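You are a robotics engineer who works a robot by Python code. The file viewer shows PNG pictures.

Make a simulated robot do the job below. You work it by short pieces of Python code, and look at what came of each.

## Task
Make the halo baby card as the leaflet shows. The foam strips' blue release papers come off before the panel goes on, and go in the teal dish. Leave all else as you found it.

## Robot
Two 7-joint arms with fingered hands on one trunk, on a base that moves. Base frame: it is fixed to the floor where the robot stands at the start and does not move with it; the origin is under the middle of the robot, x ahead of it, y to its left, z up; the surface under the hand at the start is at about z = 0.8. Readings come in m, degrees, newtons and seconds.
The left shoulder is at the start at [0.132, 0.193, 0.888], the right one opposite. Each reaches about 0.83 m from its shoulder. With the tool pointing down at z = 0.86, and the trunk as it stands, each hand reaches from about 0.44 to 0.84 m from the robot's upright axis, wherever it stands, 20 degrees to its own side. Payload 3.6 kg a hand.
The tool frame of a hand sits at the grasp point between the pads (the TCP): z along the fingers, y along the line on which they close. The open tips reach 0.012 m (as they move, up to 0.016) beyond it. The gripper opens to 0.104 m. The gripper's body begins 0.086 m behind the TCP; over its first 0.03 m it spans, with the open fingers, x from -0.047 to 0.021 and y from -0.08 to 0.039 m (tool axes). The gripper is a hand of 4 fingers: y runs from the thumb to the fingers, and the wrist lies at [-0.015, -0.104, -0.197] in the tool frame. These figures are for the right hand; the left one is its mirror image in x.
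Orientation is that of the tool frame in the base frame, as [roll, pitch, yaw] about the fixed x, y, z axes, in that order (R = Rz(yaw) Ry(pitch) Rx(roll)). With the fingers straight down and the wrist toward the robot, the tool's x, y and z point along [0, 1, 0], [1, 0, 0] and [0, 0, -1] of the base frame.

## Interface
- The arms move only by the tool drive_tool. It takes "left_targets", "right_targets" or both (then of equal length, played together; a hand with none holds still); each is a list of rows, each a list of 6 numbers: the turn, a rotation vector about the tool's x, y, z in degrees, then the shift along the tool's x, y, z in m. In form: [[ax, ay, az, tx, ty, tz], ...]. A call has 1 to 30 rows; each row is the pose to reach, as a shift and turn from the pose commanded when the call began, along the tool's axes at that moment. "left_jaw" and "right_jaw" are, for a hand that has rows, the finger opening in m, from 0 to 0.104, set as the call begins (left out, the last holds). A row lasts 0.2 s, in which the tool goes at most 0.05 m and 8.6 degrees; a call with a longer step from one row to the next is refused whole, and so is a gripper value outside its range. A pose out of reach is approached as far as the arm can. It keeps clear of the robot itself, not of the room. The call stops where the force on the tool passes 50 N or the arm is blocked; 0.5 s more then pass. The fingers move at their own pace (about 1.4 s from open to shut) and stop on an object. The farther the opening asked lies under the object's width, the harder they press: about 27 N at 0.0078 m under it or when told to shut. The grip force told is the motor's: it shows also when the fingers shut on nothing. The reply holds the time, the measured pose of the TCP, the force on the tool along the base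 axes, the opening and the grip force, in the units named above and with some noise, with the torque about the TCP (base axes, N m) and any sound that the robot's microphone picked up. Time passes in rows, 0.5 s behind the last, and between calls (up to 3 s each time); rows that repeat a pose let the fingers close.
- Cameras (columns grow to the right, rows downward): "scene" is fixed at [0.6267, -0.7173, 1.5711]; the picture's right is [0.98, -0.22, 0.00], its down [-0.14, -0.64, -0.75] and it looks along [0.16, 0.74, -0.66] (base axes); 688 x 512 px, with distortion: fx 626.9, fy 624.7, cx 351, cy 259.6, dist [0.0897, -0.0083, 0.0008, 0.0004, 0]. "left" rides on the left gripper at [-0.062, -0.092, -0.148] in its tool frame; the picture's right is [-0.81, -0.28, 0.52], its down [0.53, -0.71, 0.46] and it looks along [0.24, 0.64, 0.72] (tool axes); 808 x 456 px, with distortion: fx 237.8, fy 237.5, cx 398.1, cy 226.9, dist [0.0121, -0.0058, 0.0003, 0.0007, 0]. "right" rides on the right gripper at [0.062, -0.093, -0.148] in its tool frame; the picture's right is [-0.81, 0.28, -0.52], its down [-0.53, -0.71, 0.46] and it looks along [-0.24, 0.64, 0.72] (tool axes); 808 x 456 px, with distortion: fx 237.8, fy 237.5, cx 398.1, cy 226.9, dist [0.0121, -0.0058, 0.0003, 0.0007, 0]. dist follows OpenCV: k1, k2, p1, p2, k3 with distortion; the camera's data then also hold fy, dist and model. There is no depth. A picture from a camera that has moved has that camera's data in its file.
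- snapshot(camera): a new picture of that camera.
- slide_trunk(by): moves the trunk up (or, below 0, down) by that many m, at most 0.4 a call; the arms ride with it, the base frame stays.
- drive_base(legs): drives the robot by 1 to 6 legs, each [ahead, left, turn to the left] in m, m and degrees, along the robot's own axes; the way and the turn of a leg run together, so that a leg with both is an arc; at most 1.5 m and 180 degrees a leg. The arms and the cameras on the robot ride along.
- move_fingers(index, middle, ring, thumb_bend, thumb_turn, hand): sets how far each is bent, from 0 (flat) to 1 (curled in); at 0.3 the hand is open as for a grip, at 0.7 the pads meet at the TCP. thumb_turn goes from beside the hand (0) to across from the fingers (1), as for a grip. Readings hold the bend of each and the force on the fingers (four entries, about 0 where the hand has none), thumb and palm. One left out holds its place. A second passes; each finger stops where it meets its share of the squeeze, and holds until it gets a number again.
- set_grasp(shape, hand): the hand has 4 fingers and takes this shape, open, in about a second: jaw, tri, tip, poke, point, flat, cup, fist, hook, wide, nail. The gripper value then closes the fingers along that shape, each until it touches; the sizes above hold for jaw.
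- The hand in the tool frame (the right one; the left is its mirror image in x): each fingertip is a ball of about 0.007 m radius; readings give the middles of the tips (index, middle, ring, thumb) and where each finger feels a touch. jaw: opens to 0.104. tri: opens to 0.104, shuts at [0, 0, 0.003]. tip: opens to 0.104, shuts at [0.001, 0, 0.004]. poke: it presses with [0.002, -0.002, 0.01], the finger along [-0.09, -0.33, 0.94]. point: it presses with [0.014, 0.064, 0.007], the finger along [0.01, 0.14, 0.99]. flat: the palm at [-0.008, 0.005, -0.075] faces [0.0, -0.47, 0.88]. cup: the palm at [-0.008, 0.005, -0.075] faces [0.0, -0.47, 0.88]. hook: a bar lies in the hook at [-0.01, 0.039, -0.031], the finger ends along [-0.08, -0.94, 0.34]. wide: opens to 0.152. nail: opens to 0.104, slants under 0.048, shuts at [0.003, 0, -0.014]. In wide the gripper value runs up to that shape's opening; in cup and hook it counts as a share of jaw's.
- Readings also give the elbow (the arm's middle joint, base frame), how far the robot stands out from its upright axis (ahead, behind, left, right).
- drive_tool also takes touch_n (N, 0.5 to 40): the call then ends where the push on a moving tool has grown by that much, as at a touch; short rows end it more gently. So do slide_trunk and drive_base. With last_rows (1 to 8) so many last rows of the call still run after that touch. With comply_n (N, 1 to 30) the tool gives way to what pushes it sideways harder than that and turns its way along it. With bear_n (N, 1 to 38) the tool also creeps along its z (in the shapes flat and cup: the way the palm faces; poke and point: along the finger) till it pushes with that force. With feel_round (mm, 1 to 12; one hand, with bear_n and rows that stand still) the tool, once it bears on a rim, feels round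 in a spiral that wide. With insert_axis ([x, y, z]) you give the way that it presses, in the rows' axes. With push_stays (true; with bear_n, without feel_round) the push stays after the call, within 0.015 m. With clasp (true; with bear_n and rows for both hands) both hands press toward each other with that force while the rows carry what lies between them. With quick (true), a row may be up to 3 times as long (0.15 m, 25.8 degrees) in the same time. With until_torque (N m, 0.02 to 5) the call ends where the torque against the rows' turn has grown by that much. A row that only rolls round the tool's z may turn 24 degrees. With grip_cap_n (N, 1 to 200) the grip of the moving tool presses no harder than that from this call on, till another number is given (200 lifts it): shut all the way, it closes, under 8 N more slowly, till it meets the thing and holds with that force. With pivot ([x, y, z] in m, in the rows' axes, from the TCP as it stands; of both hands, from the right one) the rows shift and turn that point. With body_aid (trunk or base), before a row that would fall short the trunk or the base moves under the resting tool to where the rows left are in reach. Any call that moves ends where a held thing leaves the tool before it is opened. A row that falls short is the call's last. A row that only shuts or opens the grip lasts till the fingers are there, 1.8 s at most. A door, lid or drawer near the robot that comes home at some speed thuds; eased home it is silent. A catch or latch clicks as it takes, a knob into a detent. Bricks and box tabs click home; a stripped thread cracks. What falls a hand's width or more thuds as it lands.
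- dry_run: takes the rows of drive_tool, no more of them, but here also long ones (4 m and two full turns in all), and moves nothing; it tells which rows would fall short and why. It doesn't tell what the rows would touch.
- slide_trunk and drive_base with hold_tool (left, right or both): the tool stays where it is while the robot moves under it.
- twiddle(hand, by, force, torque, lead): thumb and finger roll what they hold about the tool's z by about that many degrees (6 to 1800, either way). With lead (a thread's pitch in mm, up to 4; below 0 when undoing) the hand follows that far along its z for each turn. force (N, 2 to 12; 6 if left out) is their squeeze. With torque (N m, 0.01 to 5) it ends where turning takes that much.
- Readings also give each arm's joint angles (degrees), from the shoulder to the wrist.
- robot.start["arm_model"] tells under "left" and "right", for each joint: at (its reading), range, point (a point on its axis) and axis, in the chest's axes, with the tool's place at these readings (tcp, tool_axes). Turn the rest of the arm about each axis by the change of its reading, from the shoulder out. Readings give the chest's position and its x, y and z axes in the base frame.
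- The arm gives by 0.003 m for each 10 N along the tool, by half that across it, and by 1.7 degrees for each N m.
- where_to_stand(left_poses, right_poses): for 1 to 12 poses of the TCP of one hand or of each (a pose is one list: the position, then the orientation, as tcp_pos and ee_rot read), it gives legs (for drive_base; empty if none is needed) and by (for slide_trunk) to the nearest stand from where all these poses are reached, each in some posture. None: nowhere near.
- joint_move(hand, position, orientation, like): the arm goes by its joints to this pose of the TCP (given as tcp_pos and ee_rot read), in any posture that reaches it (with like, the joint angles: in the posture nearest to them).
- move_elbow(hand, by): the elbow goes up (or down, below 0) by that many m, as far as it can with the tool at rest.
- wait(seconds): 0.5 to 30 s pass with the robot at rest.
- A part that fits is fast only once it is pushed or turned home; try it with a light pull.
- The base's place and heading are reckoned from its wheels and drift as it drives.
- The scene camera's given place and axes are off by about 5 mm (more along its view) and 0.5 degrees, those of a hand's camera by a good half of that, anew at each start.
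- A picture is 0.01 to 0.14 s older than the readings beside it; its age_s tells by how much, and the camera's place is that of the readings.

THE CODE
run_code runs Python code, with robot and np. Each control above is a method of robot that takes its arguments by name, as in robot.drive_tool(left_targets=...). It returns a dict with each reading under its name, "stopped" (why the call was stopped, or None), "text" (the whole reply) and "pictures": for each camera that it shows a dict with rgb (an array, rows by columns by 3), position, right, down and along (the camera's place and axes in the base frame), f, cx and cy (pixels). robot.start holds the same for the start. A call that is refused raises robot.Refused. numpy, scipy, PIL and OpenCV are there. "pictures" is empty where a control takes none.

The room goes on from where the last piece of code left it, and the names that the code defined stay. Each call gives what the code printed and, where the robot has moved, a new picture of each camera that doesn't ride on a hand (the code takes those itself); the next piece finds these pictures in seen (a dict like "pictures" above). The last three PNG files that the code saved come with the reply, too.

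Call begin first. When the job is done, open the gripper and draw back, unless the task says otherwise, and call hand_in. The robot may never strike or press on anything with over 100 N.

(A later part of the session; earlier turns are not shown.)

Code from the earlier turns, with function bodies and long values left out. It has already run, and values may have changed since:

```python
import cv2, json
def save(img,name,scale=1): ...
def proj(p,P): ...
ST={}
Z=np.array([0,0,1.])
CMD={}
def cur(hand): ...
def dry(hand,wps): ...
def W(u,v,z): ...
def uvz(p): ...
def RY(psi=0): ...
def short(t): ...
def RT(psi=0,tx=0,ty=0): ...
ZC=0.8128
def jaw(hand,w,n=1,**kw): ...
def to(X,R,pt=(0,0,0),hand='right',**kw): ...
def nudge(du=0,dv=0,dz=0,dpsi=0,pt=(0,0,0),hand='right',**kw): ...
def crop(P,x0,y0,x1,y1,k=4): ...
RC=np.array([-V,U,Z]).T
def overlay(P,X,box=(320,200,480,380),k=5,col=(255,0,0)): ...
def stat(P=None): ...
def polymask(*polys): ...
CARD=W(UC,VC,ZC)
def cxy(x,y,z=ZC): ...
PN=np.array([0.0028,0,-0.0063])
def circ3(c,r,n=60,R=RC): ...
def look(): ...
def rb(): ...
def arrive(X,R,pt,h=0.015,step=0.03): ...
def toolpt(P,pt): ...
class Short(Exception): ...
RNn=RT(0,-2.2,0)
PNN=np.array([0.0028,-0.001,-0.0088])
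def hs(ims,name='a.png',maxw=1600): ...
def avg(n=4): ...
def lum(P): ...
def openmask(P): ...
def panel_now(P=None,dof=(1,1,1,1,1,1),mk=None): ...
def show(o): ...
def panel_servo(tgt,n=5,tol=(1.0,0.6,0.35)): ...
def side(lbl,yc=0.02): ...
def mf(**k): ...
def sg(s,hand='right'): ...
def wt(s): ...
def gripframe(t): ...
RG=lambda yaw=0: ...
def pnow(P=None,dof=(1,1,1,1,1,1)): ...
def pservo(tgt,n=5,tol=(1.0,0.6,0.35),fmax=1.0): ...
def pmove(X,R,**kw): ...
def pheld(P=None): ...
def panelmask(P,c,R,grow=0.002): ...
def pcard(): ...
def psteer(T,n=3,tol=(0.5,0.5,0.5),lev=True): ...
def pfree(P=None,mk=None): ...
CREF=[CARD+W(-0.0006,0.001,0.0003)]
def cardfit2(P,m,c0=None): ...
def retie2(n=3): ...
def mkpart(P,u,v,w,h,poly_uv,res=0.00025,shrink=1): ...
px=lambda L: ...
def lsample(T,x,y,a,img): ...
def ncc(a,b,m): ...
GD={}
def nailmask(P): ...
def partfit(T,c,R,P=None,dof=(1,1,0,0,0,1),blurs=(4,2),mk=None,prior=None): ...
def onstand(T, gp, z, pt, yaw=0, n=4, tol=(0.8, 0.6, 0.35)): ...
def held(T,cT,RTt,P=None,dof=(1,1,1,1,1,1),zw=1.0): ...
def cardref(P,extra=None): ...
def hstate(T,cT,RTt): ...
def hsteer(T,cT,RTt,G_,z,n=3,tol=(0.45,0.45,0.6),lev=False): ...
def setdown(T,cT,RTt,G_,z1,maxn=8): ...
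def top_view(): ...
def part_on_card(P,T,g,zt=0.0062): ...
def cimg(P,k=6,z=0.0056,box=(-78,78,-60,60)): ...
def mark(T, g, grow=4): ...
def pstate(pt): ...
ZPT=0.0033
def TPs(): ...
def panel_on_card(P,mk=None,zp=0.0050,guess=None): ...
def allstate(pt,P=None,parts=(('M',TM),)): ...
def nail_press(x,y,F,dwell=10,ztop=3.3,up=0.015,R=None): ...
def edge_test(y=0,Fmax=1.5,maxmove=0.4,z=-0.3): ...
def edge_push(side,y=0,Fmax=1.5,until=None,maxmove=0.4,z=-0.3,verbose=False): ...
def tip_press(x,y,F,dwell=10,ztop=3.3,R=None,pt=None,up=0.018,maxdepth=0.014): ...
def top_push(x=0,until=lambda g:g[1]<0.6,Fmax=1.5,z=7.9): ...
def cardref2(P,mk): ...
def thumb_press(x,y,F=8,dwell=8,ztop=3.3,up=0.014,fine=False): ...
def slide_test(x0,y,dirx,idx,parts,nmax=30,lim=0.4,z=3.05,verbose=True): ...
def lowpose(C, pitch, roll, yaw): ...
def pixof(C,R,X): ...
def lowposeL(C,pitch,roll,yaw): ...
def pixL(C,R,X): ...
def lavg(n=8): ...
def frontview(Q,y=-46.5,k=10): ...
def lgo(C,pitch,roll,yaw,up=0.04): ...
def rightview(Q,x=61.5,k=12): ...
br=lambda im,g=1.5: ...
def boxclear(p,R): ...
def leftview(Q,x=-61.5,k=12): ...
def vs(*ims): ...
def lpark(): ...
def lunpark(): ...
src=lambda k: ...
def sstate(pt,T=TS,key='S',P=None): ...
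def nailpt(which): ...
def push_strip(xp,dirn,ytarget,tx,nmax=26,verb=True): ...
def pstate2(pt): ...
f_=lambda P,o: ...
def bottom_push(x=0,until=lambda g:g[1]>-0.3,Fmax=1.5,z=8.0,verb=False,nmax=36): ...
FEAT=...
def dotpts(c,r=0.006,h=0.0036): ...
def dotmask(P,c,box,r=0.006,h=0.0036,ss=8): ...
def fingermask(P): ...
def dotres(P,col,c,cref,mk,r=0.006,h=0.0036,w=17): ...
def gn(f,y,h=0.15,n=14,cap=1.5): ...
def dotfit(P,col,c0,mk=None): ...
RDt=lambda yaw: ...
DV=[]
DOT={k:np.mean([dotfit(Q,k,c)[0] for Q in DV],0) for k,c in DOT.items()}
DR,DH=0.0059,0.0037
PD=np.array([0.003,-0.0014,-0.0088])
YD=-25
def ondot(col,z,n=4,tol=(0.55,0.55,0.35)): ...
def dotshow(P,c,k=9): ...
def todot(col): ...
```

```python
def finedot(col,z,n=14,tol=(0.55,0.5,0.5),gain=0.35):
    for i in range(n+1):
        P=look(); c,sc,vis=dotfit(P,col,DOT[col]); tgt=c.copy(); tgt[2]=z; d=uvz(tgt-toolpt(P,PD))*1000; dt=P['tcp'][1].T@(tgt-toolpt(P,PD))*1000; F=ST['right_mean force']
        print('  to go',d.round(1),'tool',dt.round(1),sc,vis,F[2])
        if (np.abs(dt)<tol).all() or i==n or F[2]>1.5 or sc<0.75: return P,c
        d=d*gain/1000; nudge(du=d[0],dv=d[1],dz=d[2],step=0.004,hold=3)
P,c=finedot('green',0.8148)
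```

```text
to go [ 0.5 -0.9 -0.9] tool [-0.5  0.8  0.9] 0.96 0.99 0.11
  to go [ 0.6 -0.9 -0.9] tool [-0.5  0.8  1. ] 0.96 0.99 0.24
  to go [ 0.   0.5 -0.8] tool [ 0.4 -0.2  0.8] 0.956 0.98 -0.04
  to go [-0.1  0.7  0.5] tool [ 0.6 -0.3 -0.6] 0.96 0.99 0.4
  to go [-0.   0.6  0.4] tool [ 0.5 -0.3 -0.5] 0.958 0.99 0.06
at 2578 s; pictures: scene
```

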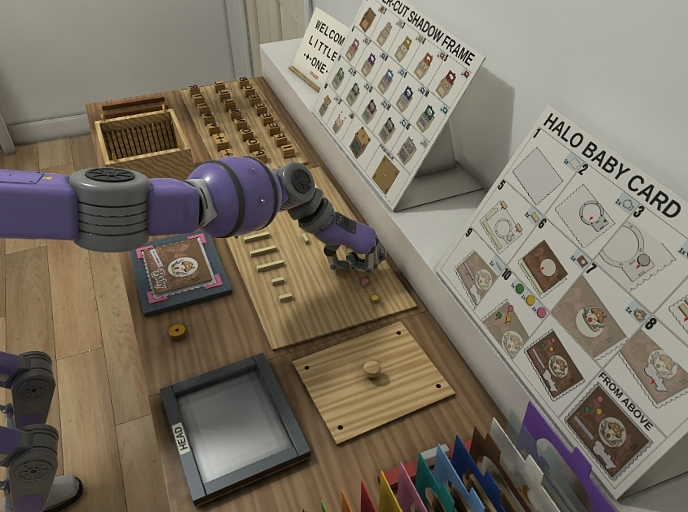

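```python
ims=[crop(P,368,232,432,296,7)]
r=jaw('right',0.011,6,grip_cap_n=3); stat(); P=look(); ims.append(crop(P,368,232,432,296,7)); print(ST['right_fingertips'])
r=jaw('right',0.005,8,grip_cap_n=3); stat(); P=look(); ims.append(crop(P,368,232,432,296,7)); print(ST['right_fingertips'])
hs(ims)
```

```text
w 0.0113 ff [0.0, 0.1, 0.0, 0.0, 1.5, 0.0] F [-0.67, 0.12, 0.33] touch [[0.0025, -0.0079, -0.0121]] 
[[0.0029, 0.013, -0.0128], [-0.0086, -0.0038, -0.046], [-0.0246, -0.0073, -0.0553], [0.0023, -0.0144, -0.0144]]
w 0.0092 ff [0.4, 0.0, 0.0, 0.1, 2.3, 0.0] F [-1.63, 0.28, 0.65] touch [[0.0034, 0.0041, -0.0107], [0.0026, -0.0073, -0.0121]] 
[[0.0029, 0.0107, -0.0139], [-0.0075, -0.0045, -0.0532], [-0.0249, -0.0057, -0.0601], [0.0018, -0.0129, -0.0152]]
at 2582 s; pictures: scene, a.png
```

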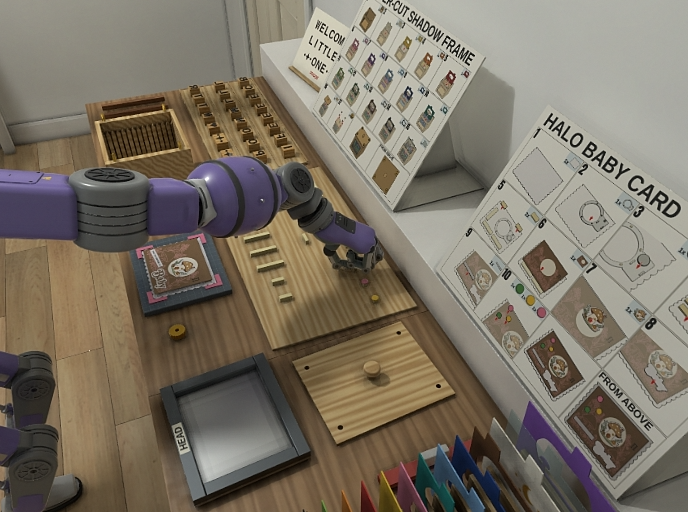

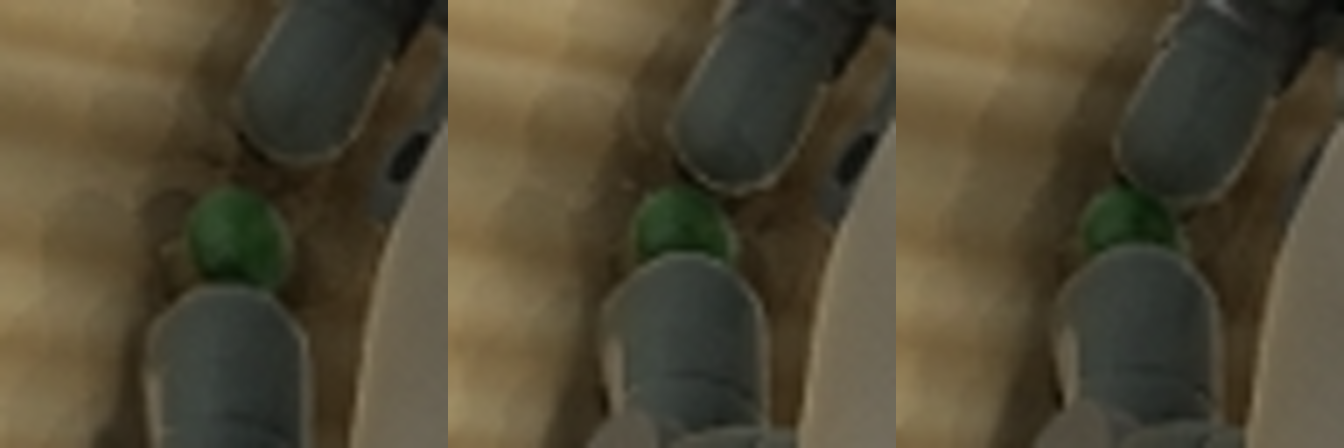

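```python
def dotheld(col,cT,P=None):
    P=P or avg(2); c0=toolpt(P,cT); c,sc,vis=dotfit(P,col,c0); cN=P['tcp'][1].T@(c-P['tcpb']); print('  dot in hand',(cN*1000).round(1),'z',round(c[2],4),sc,vis); return cN,P,sc
P=look(); cD=P['tcp'][1].T@(dotfit(P,'green',DOT['green'])[0]-P['tcpb']); print(cD*1000)
d=uvz(cur('right')[1][:,1])*-0.0007; nudge(du=d[0],dv=d[1],hold=5); stat()
ims=[]
for i in range(5):
    r=nudge(dz=0.001,hold=3); stat(); cN,P,sc=dotheld('green',cD); ims.append(crop(P,368,232,432,296,5))
    if r['stopped']: print(r['stopped']); break
hs(ims)
```

```text
[  4.0615  -1.654  -10.9766]
w 0.0082 ff [1.3, 0.0, 0.0, 0.0, 3.4, 0.1] F [-1.75, 0.38, 0.85] touch [[0.0033, 0.0053, -0.0114], [0.0029, -0.0074, -0.011]] 
w 0.0081 ff [1.5, 0.0, 0.0, 0.0, 2.5, 0.1] F [-0.92, 0.13, 1.09] touch [[0.0047, 0.0056, -0.011], [0.0031, -0.0069, -0.0107]] 
  dot in hand [  4.5  -2.1 -11. ] z 0.8178 0.935 0.55
w 0.0075 ff [1.0, 0.0, 0.0, 0.0, 2.9, 0.1] F [-0.88, 0.4, -0.43] touch [[0.0029, 0.0049, -0.0082], [0.0043, -0.0073, -0.0088]] 
  dot in hand [  4.9  -2.7 -11. ] z 0.8191 0.91 0.54
w 0.0074 ff [2.1, 0.0, 0.1, 0.1, 2.7, 0.0] F [0.06, 0.17, 0.01] touch [[0.0028, 0.0055, -0.0078], [0.0028, -0.0059, -0.0092]] 
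  dot in hand [  4.8  -2.6 -11. ] z 0.8203 0.938 0.48
w 0.0074 ff [2.1, 0.0, 0.0, 0.0, 2.8, 0.1] F [-0.05, -0.41, -0.1] touch [[0.0031, 0.0047, -0.0072], [0.0033, -0.0067, -0.0093]] 
  dot in hand [  4.8  -2.6 -11. ] z 0.8209 0.94 0.47
w 0.0074 ff [2.2, 0.0, 0.0, 0.1, 2.7, 0.1] F [0.47, 0.2, -0.06] touch [[0.0031, 0.0048, -0.0083], [0.003, -0.0065, -0.0081]] 
  dot in hand [  4.8  -2.7 -11. ] z 0.8208 0.941 0.47
at 2588 s; pictures: scene, a.png
```

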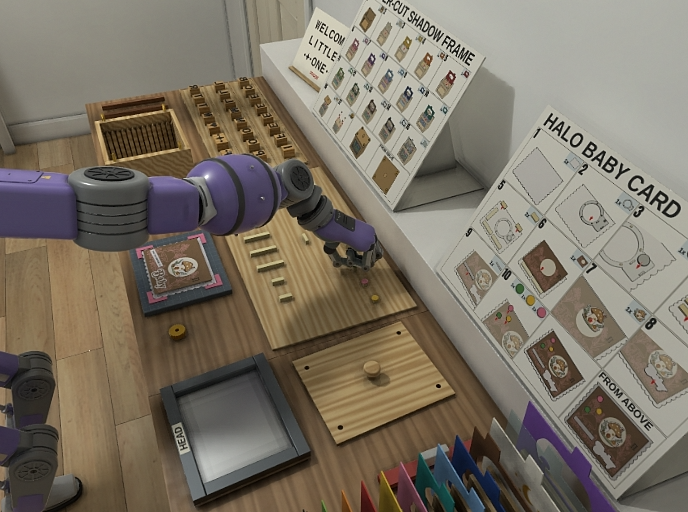

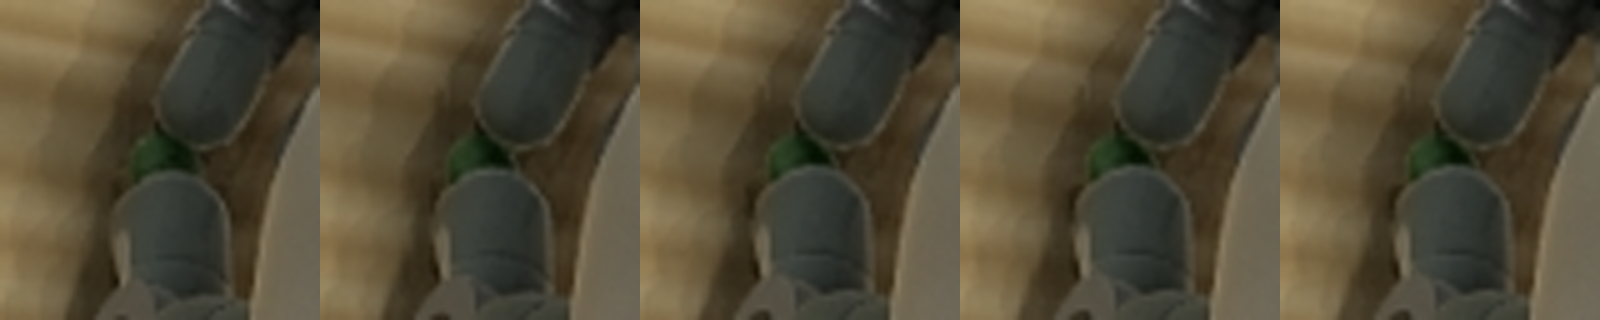

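```python
def touchmid(n=4):
    ts=[]
    for i in range(n):
        wt(0.5); t=ST['right_touch']
        if t and t[0] and t[3]: ts.append((np.array(t[0])+t[3])/2)
    return np.mean(ts,0)
def dotpose(col,zs=(-0.0082,)):
    m=touchmid(); P=avg(4); Rt=P['tcp'][1]; c,sc,vis=dotfit(P,col,toolpt(P,[m[0],m[1],m[2]+0.0003])); cN=Rt.T@(c-P['tcpb']); print('touch mid',(m*1000).round(1),'seen',(cN*1000).round(1),sc,vis); return (m+cN)/2 if sc>0.8 else m
def dstate(cD,col):
    P=look(); c=toolpt(P,cD); cc,Rc,sc=cardref(P,circ3(c,0.008,12)); L=Rc.T@(c-cc)*1000; print('  on card',L.round(2),sc,uvz(cc-CARD).round(4)*1000,'Fz',ST['right_mean force'][2],ST['right_finger forces'][0],ST['right_finger forces'][4]); return L,P
def dsteer(cD,col,z,n=4,tol=(0.4,0.4,0.6)):
    for i in range(n+1):
        L,P=dstate(cD,col); d=np.array([*GD[col],z])-L
        if (np.abs(d)<tol).all() or i==n or ST['right_mean force'][2]>1.2: break
        d=d*(1.0 if np.linalg.norm(d)>3 else 0.5)/1000; nudge(du=d[1],dv=-d[0],dz=d[2],step=0.004,hold=3)
    return L,P
def carrydot(col,cD):
    nudge(dz=0.02,du=-0.004,step=0.006); to(W(0.66,0.06,0.843),RDt(-5),cD,step=0.018,astep=3); to(cxy(*GD[col],0.836),RDt(0),cD,step=0.014,astep=3); stat(); rb()
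cD=dotpose('green'); carrydot('green',cD); cD=dotpose('green'); L,P=dsteer(cD,'green',11)
hs([overlay(P,circ3(toolpt(P,cD),DR,24),box=(320,190,480,340),k=6)])
```

```text
touch mid [ 3.  -0.6 -8.5] seen [ 3.7 -0.7 -8.2] 0.946 0.48
w 0.0074 ff [1.8, 0.0, 0.0, 0.1, 3.5, 0.0] F [0.31, -0.34, 0.14] touch [[0.0036, 0.0049, -0.0077], [0.0037, -0.0063, -0.009]] 
touch mid [ 3.2 -0.4 -8.6] seen [ 3.9 -0.6 -8.3] 0.965 0.5
  weak card fit 0.728 0.2
  on card [-45.67   1.53  19.01] 0.728 [-1.5  1.1  1.1] Fz 0.2 1.8 3.5
  on card [-49.96  -0.74  12.32] 0.849 [-0.6  0.4 -0. ] Fz 0.2 1.8 3.7
  on card [-49.49   0.16  11.05] 0.84 [-1.2  0.4  1.2] Fz -0.01 1.9 3.5
at 2601 s; pictures: scene, a.png
```

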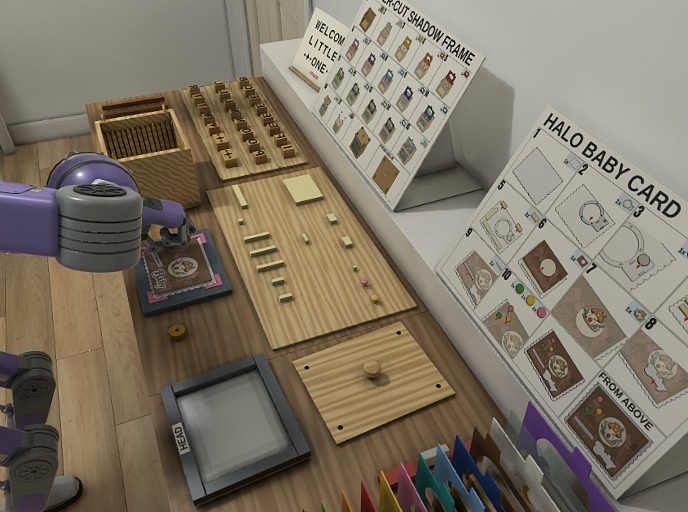

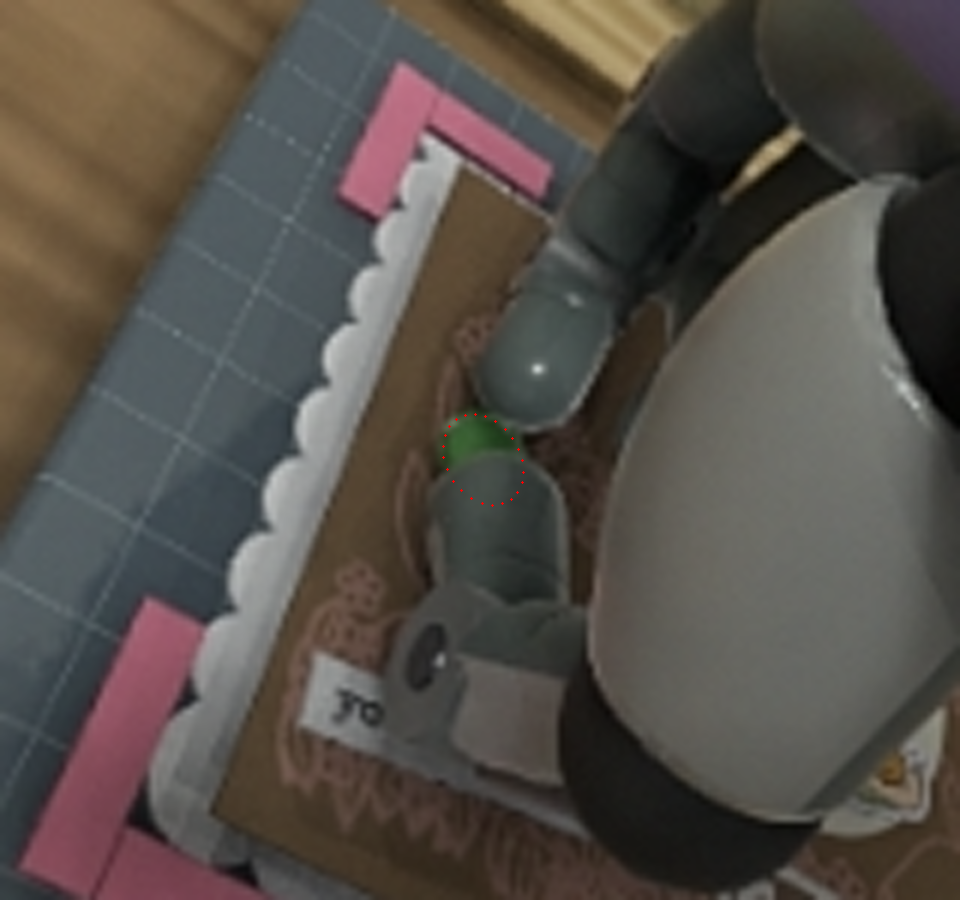

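```python
def dotoncard(P,col,g):
    q=CREF[0]+RC@np.array([g[0]/1000,g[1]/1000,ZPT]); cc,Rc,s=cardref(P,circ3(q,0.010,12))
    c,sc,vis=dotfit(P,col,cc+Rc@np.array([g[0]/1000,g[1]/1000,ZPT])); return (Rc.T@(c-cc)*1000)[:2].round(2),sc,vis,s
def dropdot(col,cD):
    L,P=dsteer(cD,col,6.6,n=5,tol=(0.4,0.4,0.6))
    for i in range(10):
        if ST['right_mean force'][2]>0.7: break
        d=(np.array(GD[col])-L[:2])*0.3/1000; nudge(du=d[1],dv=-d[0],dz=-0.0004,hold=4); L,P=dstate(cD,col)
    stat(); jaw('right',0.0135,6); stat(); P=look(); save(crop(P,350,220,450,320,6),'b.png'); nudge(dz=0.004,step=0.002); nudge(dz=0.018,step=0.008); to(cxy(0,20,0.85),RY(0),PD)
    P=top_view(); print(col,dotoncard(P,col,GD[col]),'target',GD[col]); hs([cimg(P,8,z=0.0037)]); return P
P=dropdot('green',cD)
```

```text
on card [-49.55   0.15  11.13] 0.844 [-1.2  0.4  1.2] Fz -0.01 1.9 3.5
  on card [-48.38   0.19   6.59] 0.893 [-2.   0.4  1.5] Fz -0.07 1.9 3.6
  on card [-49.39  -0.13   6.18] 0.875 [-2.4  0.1  1.5] Fz -0.15 1.5 2.9
  on card [-49.42  -0.15   6.18] 0.878 [-2.4  0.1  1.5] Fz -0.17 1.6 3.0
  on card [-49.42  -0.17   6.2 ] 0.89 [-2.4  0.1  1.5] Fz -0.04 1.8 3.3
  on card [-49.32   0.57   6.62] 0.894 [-1.2  1.4  1.2] Fz 0.01 1.8 3.4
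  on card [-49.23   0.02   5.03] 0.881 [-0.6  1.4  2.2] Fz 0.06 1.9 3.2
  on card [-49.21   0.05   5.04] 0.884 [-0.6  1.4  2.2] Fz -0.14 1.8 3.3
  on card [-49.44  -0.13   4.89] 0.872 [-0.4  1.   1.1] Fz 1.5 2.2 4.3
w 0.0073 ff [2.2, 0.1, 0.0, 0.1, 4.3, 0.0] F [-0.13, -0.05, 1.5] touch [[0.0028, 0.0054, -0.008], [0.0025, -0.0067, -0.0084]] 
w 0.0129 ff [0.1, 0.0, 0.0, 0.0, 1.4, 0.0] F [0.19, 0.11, 1.22] touch [[0.0012, -0.0148, -0.0066]] 
green (array([-49.77,  -0.05]), 0.993, 1.0, 0.987) target [-49.1809   0.0826]
at 2616 s; pictures: scene, b.png, a.png
```

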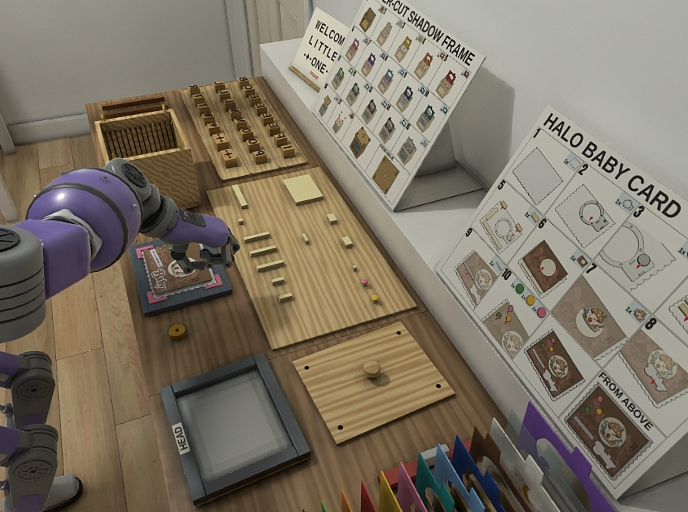

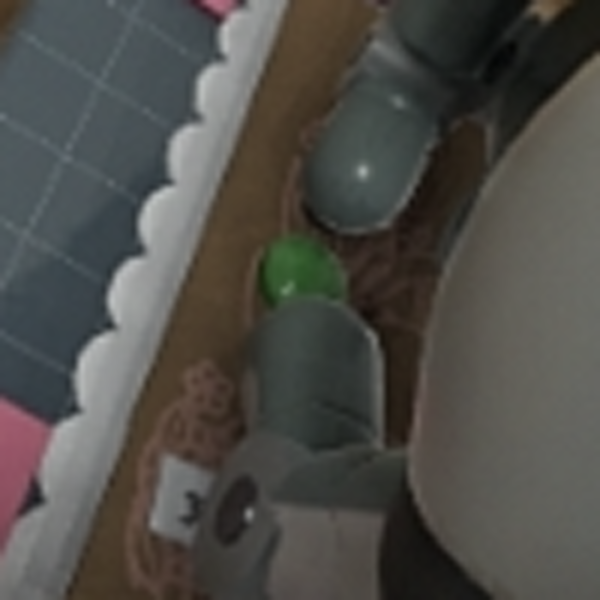

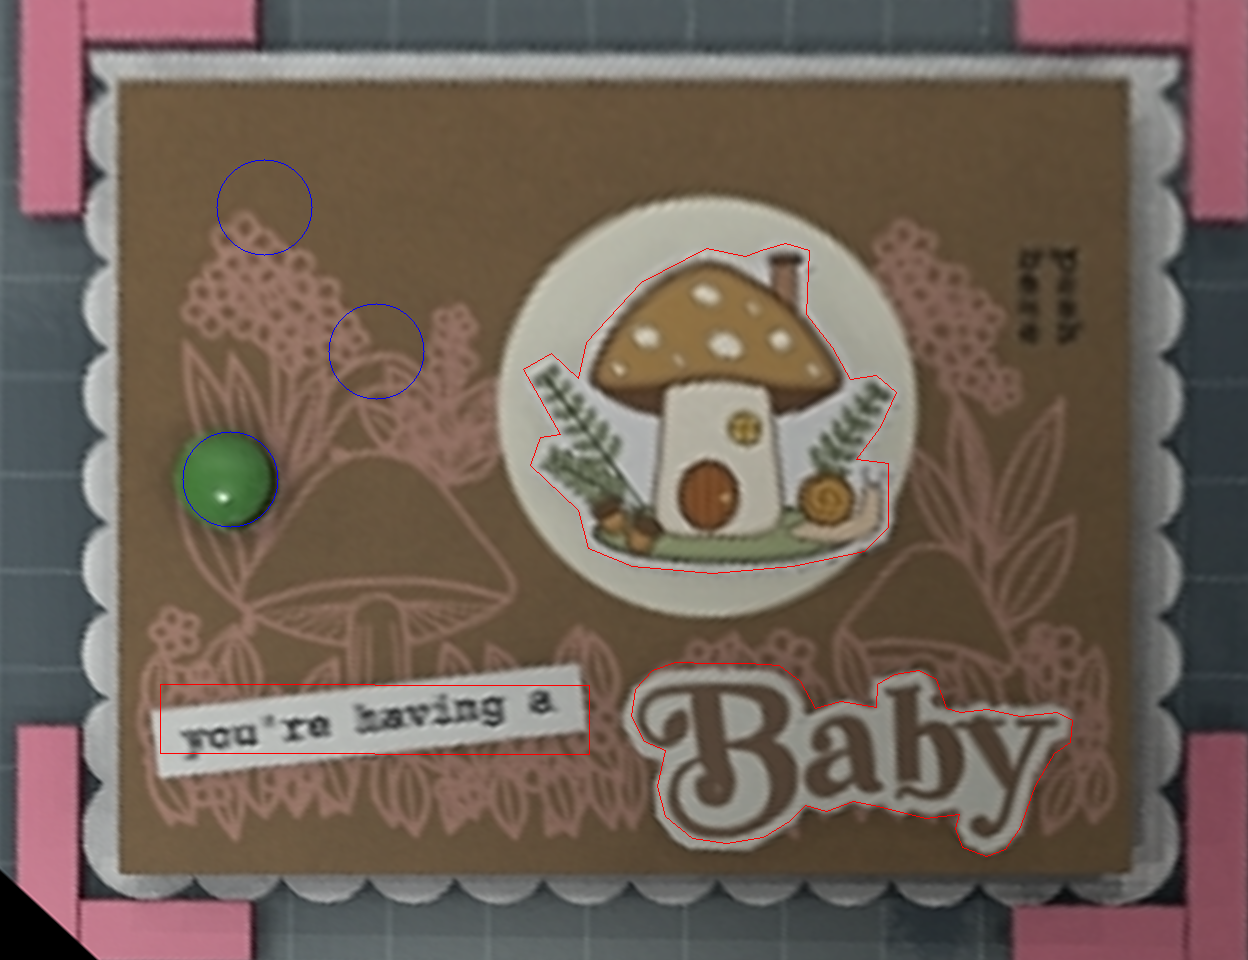

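```python
DTP={'poly':np.c_[np.cos(np.linspace(0,2*np.pi,16,endpoint=False))*0.0075,np.sin(np.linspace(0,2*np.pi,16,endpoint=False))*0.0075,np.zeros(16)]}
gG=np.array([-49.77,-0.05]); mark(DTP,[*gG,0],grow=2)
print(panel_on_card(P)[:3])
jaw('right',0.001,9,grip_cap_n=4); rb()
# push from the right side, where the camera sees the dot
x0=-35.0
to(cxy(x0,-1,0.835),RNn,PN); arrive(cxy(x0,-1,ZC+0.0055),RNn,PN,h=0.010); nudge(hold=3)
def dstat(col,g):
    P=look(); o=panel_on_card(P); d=dotoncard(P,col,g); cp,Rp,s=cardref(P); L=Rp.T@(toolpt(P,PN)-cp)*1000; print('  tip',L.round(1),'panel',o[0],o[1],'dot',d,'F',ST['right_mean force'],max(ST['right_finger forces'])); return L,o[0],d[0]
L,g,dd=dstat('green',gG)
for i in range(4):
    d=(np.array([x0-1,-0.3,4.4])-L)/1000
    if np.abs(d).max()<0.0007: break
    nudge(du=d[1]*.7,dv=-d[0]*.7,dz=d[2]*.7,step=0.004,hold=3); L,g,dd=dstat('green',gG)
save(crop(look(),320,200,470,340,6),'b.png')
```

```text
(array([-0.1 , -1.  ,  0.43]), 0.985, 305)
  tip [-34.7  -0.1  10.1] panel [-0.29 -1.18  0.45] 0.845 dot (array([-49.33,   0.15]), 0.975, 1.0, 0.88) F [-0.03, -0.04, -0.23] 0.1
  tip [-34.6  -0.1   5.2] panel [-0.19 -1.1   0.45] 0.856 dot (array([-49.31,   0.11]), 0.978, 1.0, 0.927) F [0.15, -0.12, 0.06] 0.1
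  tip [-35.6   0.2   5.2] panel [-0.25 -1.07  0.5 ] 0.861 dot (array([-49.35,   0.1 ]), 0.978, 1.0, 0.921) F [0.02, -0.19, -0.05] 0.1
  tip [-36.   -0.9   4.3] panel [-0.28 -1.08  0.51] 0.878 dot (array([-49.3 ,   0.12]), 0.975, 1.0, 0.925) F [0.09, -0.06, -0.18] 0.1
at 2625 s; pictures: scene, b.png
```

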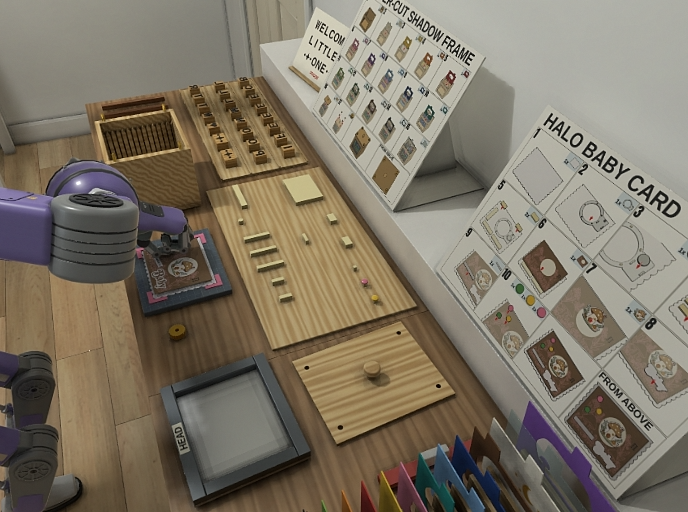

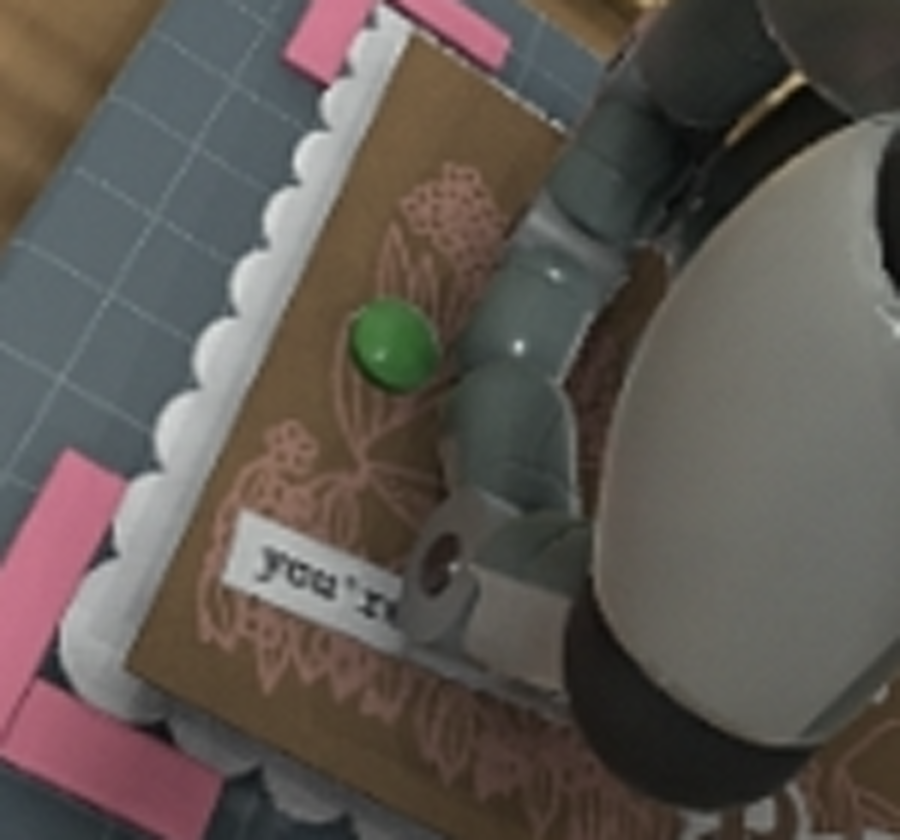

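```python
def pressat(x,y,ztop,F=5.0,verbose=True):
    to(cxy(x,y,ZC+0.022),RNn,PN); rb(); to(cxy(x,y,ZC+ztop/1000+0.004),RNn,PN,step=0.006,hold=3)
    def st():
        P=look(); cp,Rp,s=cardref(P); L=Rp.T@(toolpt(P,PN)-cp)*1000; return L,s,P,cp,Rp
    for i in range(6):
        L,s,P,cp,Rp=st(); d=(np.array([x,y,ztop+2.5])-L)/1000
        if np.abs(d).max()<0.0006 or s<0.6 or ST['right_mean force'][2]>0.8: break
        k=0.9 if np.abs(d).max()>0.003 else 0.5; nudge(du=d[1]*k,dv=-d[0]*k,dz=d[2]*k,step=0.004,hold=3)
    z0=cur('right')[0][2]; log=[]
    for i in range(20):
        f=ST['right_mean force'][2]
        if f>=F or z0-cur('right')[0][2]>0.009: break
        nudge(dz=-(0.0006 if f<0.6 else 0.0005),hold=3); log.append(ST['right_mean force'][2])
    nudge(hold=6); L,s,P,cp,Rp=st()
    print('press',(x,y),'tip',L.round(1),s,'F',ST['right_mean force'],log,'touch',[(Rp.T@(toolpt(P,t)-cp)*1000).round(1) for t in (ST['right_touch'] or []) if t],ST.get('sound'))
    nudge(dz=z0-cur('right')[0][2]+0.001,step=0.002); nudge(dz=0.014,step=0.007)
nudge(dz=0.016,step=0.006)
pressat(-49.3,0.3,7.5)
to(cxy(0,20,0.85),RY(0),PD); P=top_view(); print(dotoncard(P,'green',gG),panel_on_card(P)[:3])
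```

```text
weak card fit 0.676 0.19
  weak card fit 0.676 0.18
  weak card fit 0.694 0.18
press (-49.3, 0.3) tip [-49.5   1.    5.7] 0.882 F [-0.34, 0.04, 4.54] [0.09, -0.2, 0.1, -0.06, -0.18, 0.57, 0.6, 2.51, 2.56, 4.49, 5.02] touch [array([-48. , -13.8,   5.3])] None
(array([-49.83,  -0.04]), 0.993, 1.0, 0.989) (array([-0.06, -0.97,  0.42]), 0.986, 304)
at 2646 s; pictures: scene
```

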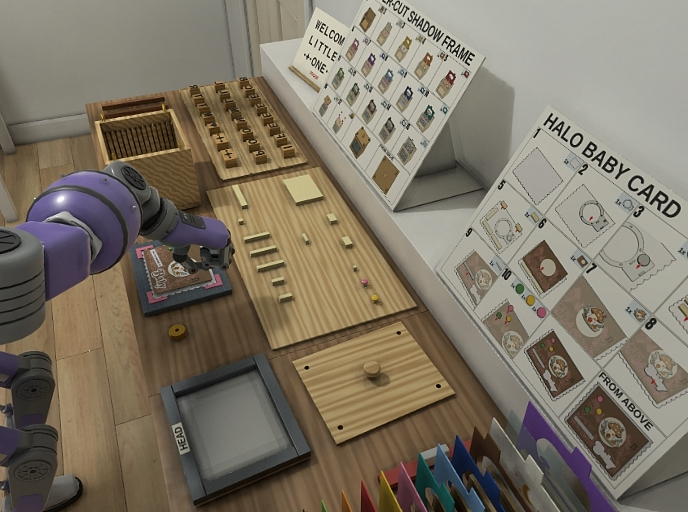

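```python
to(W(0.70,-0.05,0.87),RDt(-15),PD); rb()
P,c=todot('pink'); P,c=finedot('pink',0.8150)
```

```text
dot [ 0.8171 -0.0788] 0.934 0.5 to go [-1.1 -0.5 -6.1] F [0.37, 0.21, 0.22] 0.0
  dot [ 0.8165 -0.0793] 0.928 0.66 to go [ 0.5 -0.3 -1.1] F [0.1, 0.16, 0.05] 0.1
  dot [ 0.817  -0.0787] 0.911 0.64 to go [-0.5  0.8  1. ] F [0.21, -0.12, -0.16] 0.1
  dot [ 0.817  -0.0786] 0.915 0.64 to go [-0.5  0.8 -5.5] F [0.21, -0.12, -0.16] 0.1
  dot [ 0.8164 -0.0786] 0.924 0.79 to go [-0.3 -0.7 -0.1] F [-0.15, -0.06, -0.23] 0.1
  dot [ 0.8163 -0.0785] 0.925 0.79 to go [-0.3 -0.6 -4.3] F [-0.15, -0.06, -0.23] 0.1
  dot [ 0.8172 -0.0774] 0.937 0.94 to go [-0.7 -0.4  0.5] F [-0.11, -0.11, 0.09] 0.1
  dot [ 0.8166 -0.0791] 0.937 0.94 to go [-0.3  0.5  0.2] F [-0.1, 0.04, 0.0] 0.1
[[0.0031, 0.0169, -0.0141], [-0.0088, -0.0044, -0.0468], [-0.0259, -0.0065, -0.0544], [0.0037, -0.0172, -0.0144]]
  to go [-0.3  0.5  0.4] tool [ 0.3 -0.5 -0.4] 0.936 0.94 0.0
at 2657 s; pictures: scene, a.png
```

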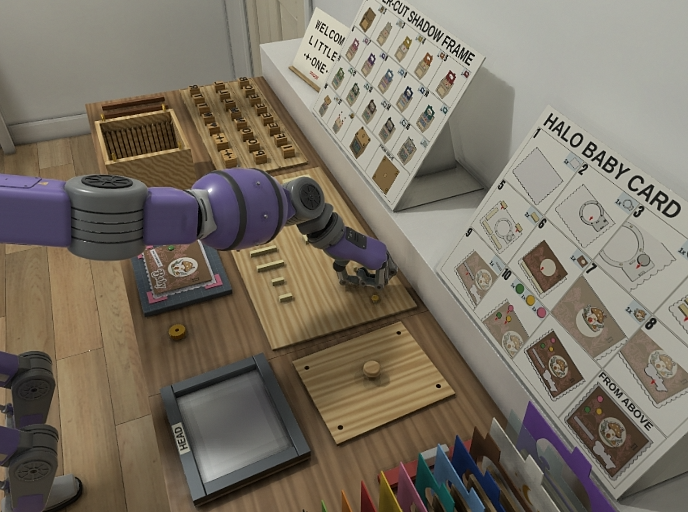

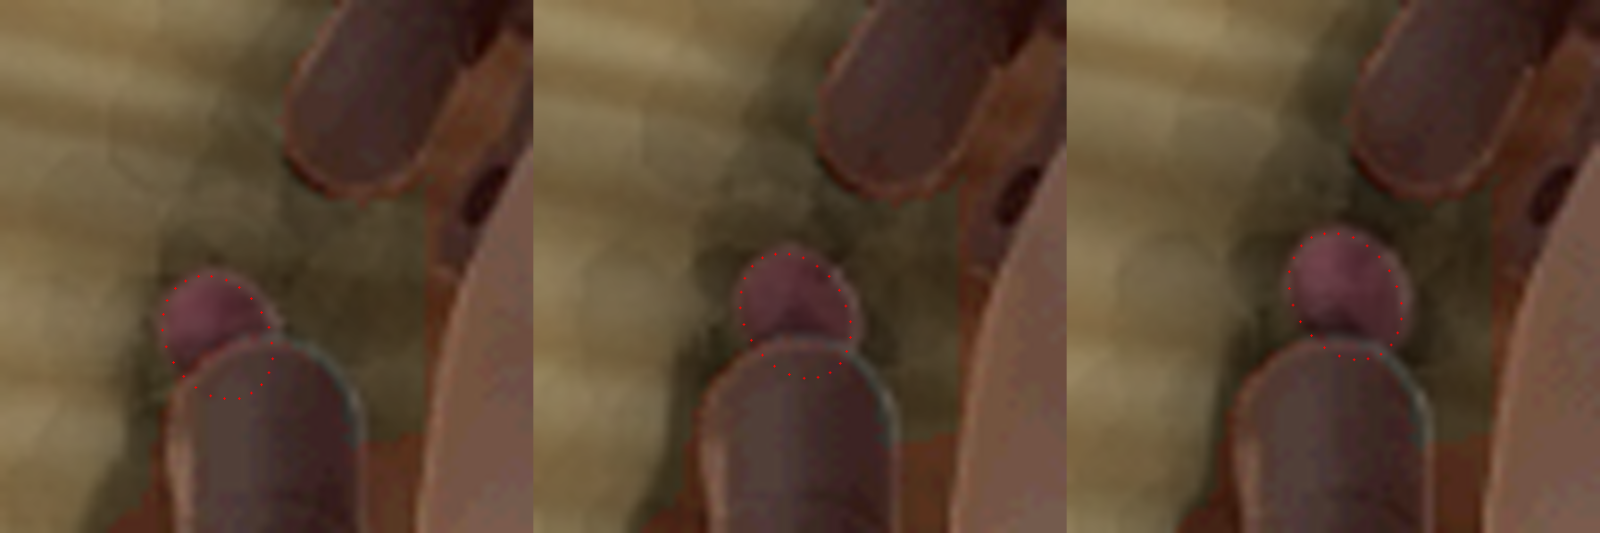

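```python
def pinchdot(col):
    d=uvz(cur('right')[1][:,1])*-0.0008; nudge(du=d[0],dv=d[1],hold=3); P=look(); c=dotfit(P,col,DOT[col])[0]; print('dot in tool',(P['tcp'][1].T@(c-P['tcpb'])*1000).round(1))
    r=jaw('right',0.011,6,grip_cap_n=3); stat()
    r=jaw('right',0.005,10,grip_cap_n=3); stat(); ims=[crop(look(),368,232,432,296,5)]
    for i in range(5):
        r=nudge(dz=0.001,hold=3); stat()
        if i>0: ims.append(crop(look(),368,232,432,296,5))
        if r['stopped']: print(r['stopped']); break
    hs(ims)
pinchdot('pink'); cD=dotpose('pink')
```

```text
dot in tool [ 3.3 -0.8 -9.6]
w 0.0119 ff [0.0, 0.0, 0.0, 0.0, 0.2, 0.0] F [-0.39, 0.17, 0.11] touch None 
w 0.009 ff [0.8, 0.1, 0.0, 0.1, 2.6, 0.1] F [-1.38, 0.44, 1.08] touch [[0.0039, 0.0051, -0.0104], [0.003, -0.0072, -0.0114]] 
w 0.009 ff [0.9, 0.0, 0.0, 0.0, 1.6, 0.0] F [-0.58, -0.12, 0.27] touch [[0.0023, 0.005, -0.0084], [0.0029, -0.0059, -0.0091]] 
w 0.0083 ff [1.2, 0.1, 0.1, 0.1, 1.6, 0.1] F [-0.68, -0.66, 0.14] touch [[0.0026, 0.0056, -0.0072], [0.0023, -0.006, -0.0081]] 
w 0.0083 ff [1.6, 0.0, 0.0, 0.0, 2.0, 0.0] F [-0.57, -0.47, -0.63] touch [[0.0023, 0.0055, -0.0087], [0.0013, -0.006, -0.0087]] 
w 0.0082 ff [0.8, 0.1, 0.0, 0.1, 1.6, 0.1] F [-1.1, 0.34, 0.21] touch [[0.004, 0.0055, -0.0085], [0.002, -0.0062, -0.0079]] 
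!! stopped: stopped in row 3 (right hand): the held thing left the tool; the commanded pose is now the measured one err 0.0011 0.3
w 0.0057 ff [0.1, 0.1, 0.0, 0.0, 0.1, 0.0] F [-0.41, 0.05, 1.02] touch None 
stopped in row 3 (right hand): the held thing left the tool; the commanded pose is now the measured one
touch mid [ 3.9 -0.8 -6.6] seen [ 4.  -0.6 -6.3] 0.86 0.44
at 2670 s; pictures: scene, a.png
```

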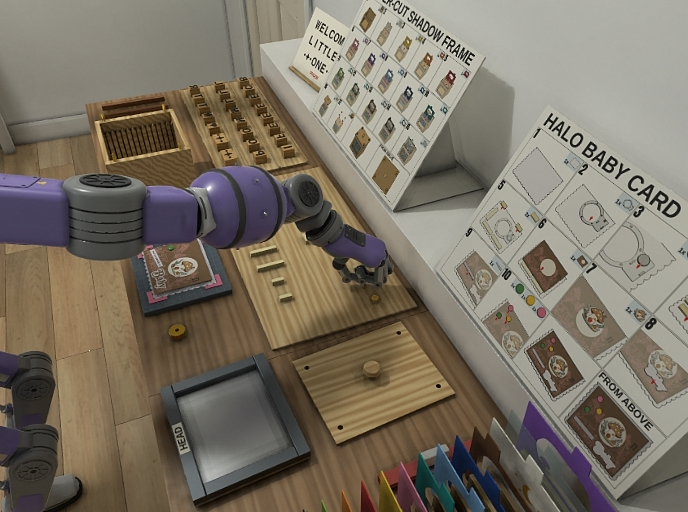

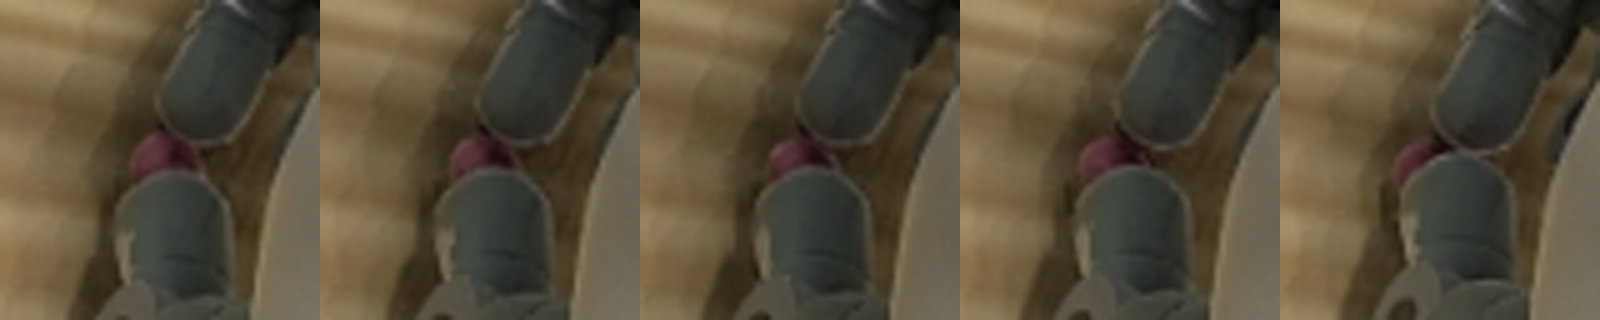

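```python
CMD.clear(); rb(); nudge(dz=0.002,step=0.001); jaw('right',0.019,6); P=look(); print(dotfit(P,'pink',DOT['pink']))
P,c=ondot('pink',0.8190,n=2,tol=(0.7,0.7,0.6)); PD=np.array([0.003,-0.0006,-0.0088]); P,c=ondot('pink',0.8146,n=2); P,c=finedot('pink',0.8146); hs([dotshow(P,c)])
```

```text
(array([0.8179, 0.0673, 0.8158]), 0.942, 0.92)
  dot [ 0.8169 -0.0785] 0.939 0.92 to go [ 1.4 -0.  -2.5] F [0.01, 0.04, -0.04] 0.2
  dot [ 0.8171 -0.0783] 0.938 0.9 to go [ 0.5  0.4 -0.4] F [0.1, 0.07, -0.21] 0.1
  dot [ 0.817  -0.0784] 0.94 0.9 to go [-0.3  0.7 -4.9] F [0.1, 0.07, -0.21] 0.1
  dot [ 0.8175 -0.0778] 0.94 0.98 to go [-0.1  0.6 -0.5] F [-0.07, -0.2, 0.07] 0.1
  dot [ 0.8166 -0.0781] 0.942 0.99 to go [-0.   0.  -0.2] F [0.06, 0.33, -0.18] 0.1
  to go [-0.   0.  -0.2] tool [ 0.  -0.1  0.2] 0.94 0.99 -0.18
at 2675 s; pictures: scene, a.png
```

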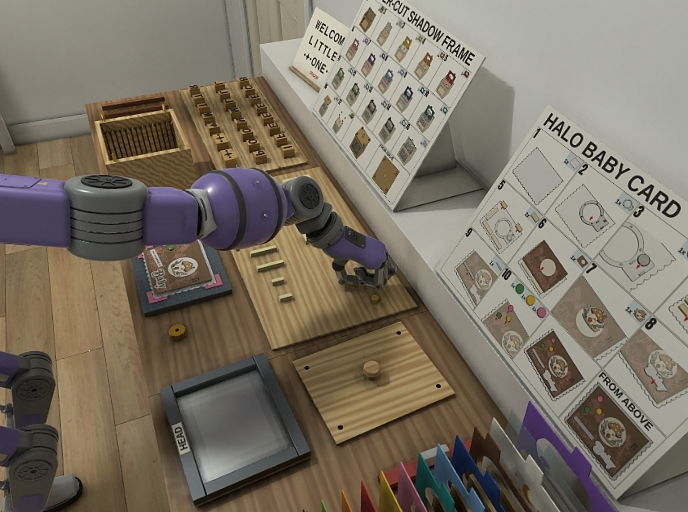

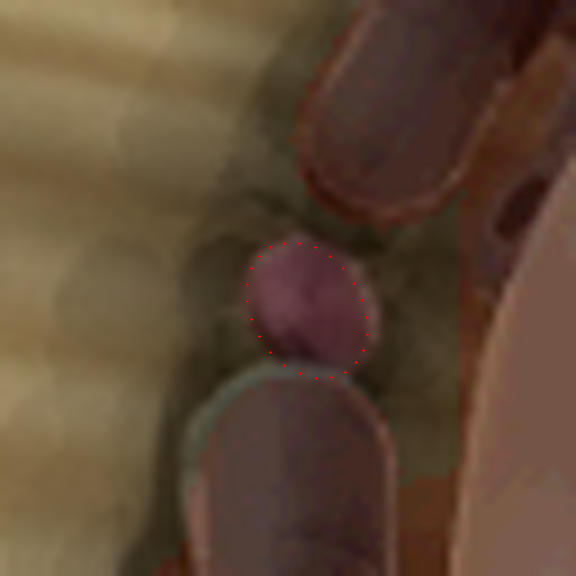

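```python
def pinchdot(col,w=0.003,cap=4.5):
    r=jaw('right',0.011,6,grip_cap_n=cap); stat()
    r=jaw('right',w,10,grip_cap_n=cap); stat(); nudge(hold=5); stat(); ims=[crop(look(),368,232,432,296,5)]
    for i in range(5):
        r=nudge(dz=0.001,hold=3); stat()
        if i>0: ims.append(crop(look(),368,232,432,296,5))
        if r['stopped']: print(r['stopped']); break
    hs(ims)
pinchdot('pink'); cD=dotpose('pink')
```

```text
w 0.0114 ff [0.1, 0.0, 0.0, 0.0, 0.0, 0.0] F [-0.03, 0.11, 0.07] touch None 
w 0.0083 ff [4.1, 0.1, 0.1, 0.0, 2.9, 0.1] F [0.7, -0.13, 1.35] touch [[0.0024, 0.0053, -0.0083], [0.0015, -0.0062, -0.0097]] 
w 0.0083 ff [4.1, 0.0, 0.1, 0.0, 3.0, 0.0] F [1.09, -0.12, 2.19] touch [[0.0035, 0.005, -0.0081], [0.0022, -0.0062, -0.0104]] 
w 0.0083 ff [3.4, 0.0, 0.1, 0.1, 2.6, 0.0] F [1.18, 0.12, 0.68] touch [[0.0026, 0.0048, -0.0088], [0.0016, -0.0064, -0.0099]] 
w 0.0076 ff [3.0, 0.0, 0.0, 0.0, 2.6, 0.0] F [0.58, -0.38, -0.85] touch [[0.0024, 0.0051, -0.0076], [0.0026, -0.0073, -0.008]] 
w 0.0077 ff [2.9, 0.0, 0.1, 0.0, 2.8, 0.0] F [0.02, -0.02, 0.0] touch [[0.0022, 0.0043, -0.0078], [0.0035, -0.0064, -0.0079]] 
w 0.0071 ff [2.9, 0.0, 0.0, 0.0, 2.8, 0.0] F [0.34, 0.08, 0.31] touch [[0.0022, 0.0045, -0.0088], [0.0026, -0.0068, -0.008]] 
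w 0.0071 ff [3.0, 0.0, 0.0, 0.0, 2.9, 0.1] F [-0.26, -0.41, -0.04] touch [[0.0029, 0.0053, -0.0083], [0.0034, -0.0075, -0.0081]] 
touch mid [ 2.9 -0.6 -7.8] seen [ 3.8  0.1 -7.5] 0.897 0.53
at 2688 s; pictures: scene, a.png
```

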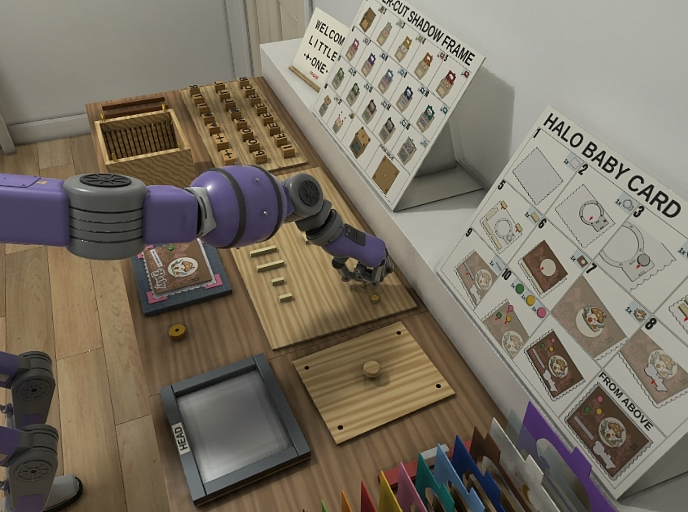

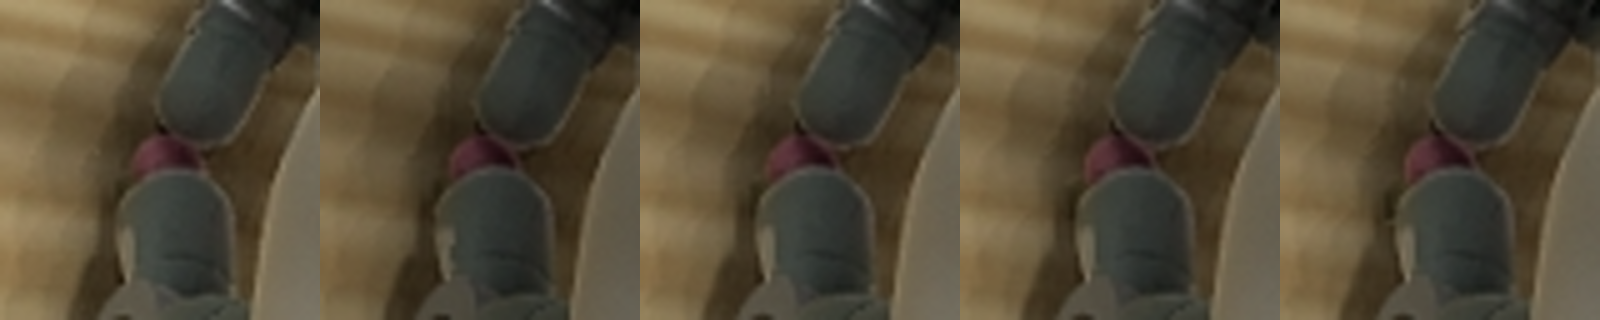

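```python
def carrydot(col,cD,yaw):
    nudge(dz=0.02,du=-0.004,step=0.006); to(W(0.68,0.04,0.843),RDt(-5),cD,step=0.018,astep=3); to(cxy(*GD[col],0.836),RDt(yaw),cD,step=0.014,astep=3); stat(); rb()
print(short(dry('right',[(W(0.68,0.04,0.843)-RDt(-5)@cD,RDt(-5)),(cxy(*GD['pink'],0.836)-RDt(24)@cD,RDt(24)),(cxy(*GD['pink'],0.817)-RDt(24)@cD,RDt(24))])))
carrydot('pink',cD,24); cD=dotpose('pink'); nudge(dz=-0.008,step=0.004,hold=2); L,P=dstate(cD,'pink')
hs([overlay(P,circ3(toolpt(P,cD),DR,24),box=(320,200,500,380),k=6)])
```

```text
every row is in reach
w 0.0063 ff [2.3, 0.1, 0.0, 0.1, 2.1, 0.0] F [-0.23, 0.18, 0.34] touch [[0.0035, 0.0044, -0.0079], [0.0029, -0.0081, -0.0086]] 
touch mid [ 3.3 -1.1 -7.4] seen [ 7.   5.3 -6.9] 0.624 0.73
  on card [-44.45  34.72  13.97] 0.879 [-1.6  0.5  0. ] Fz 0.09 2.3 2.0
at 2697 s; pictures: scene, a.png
```

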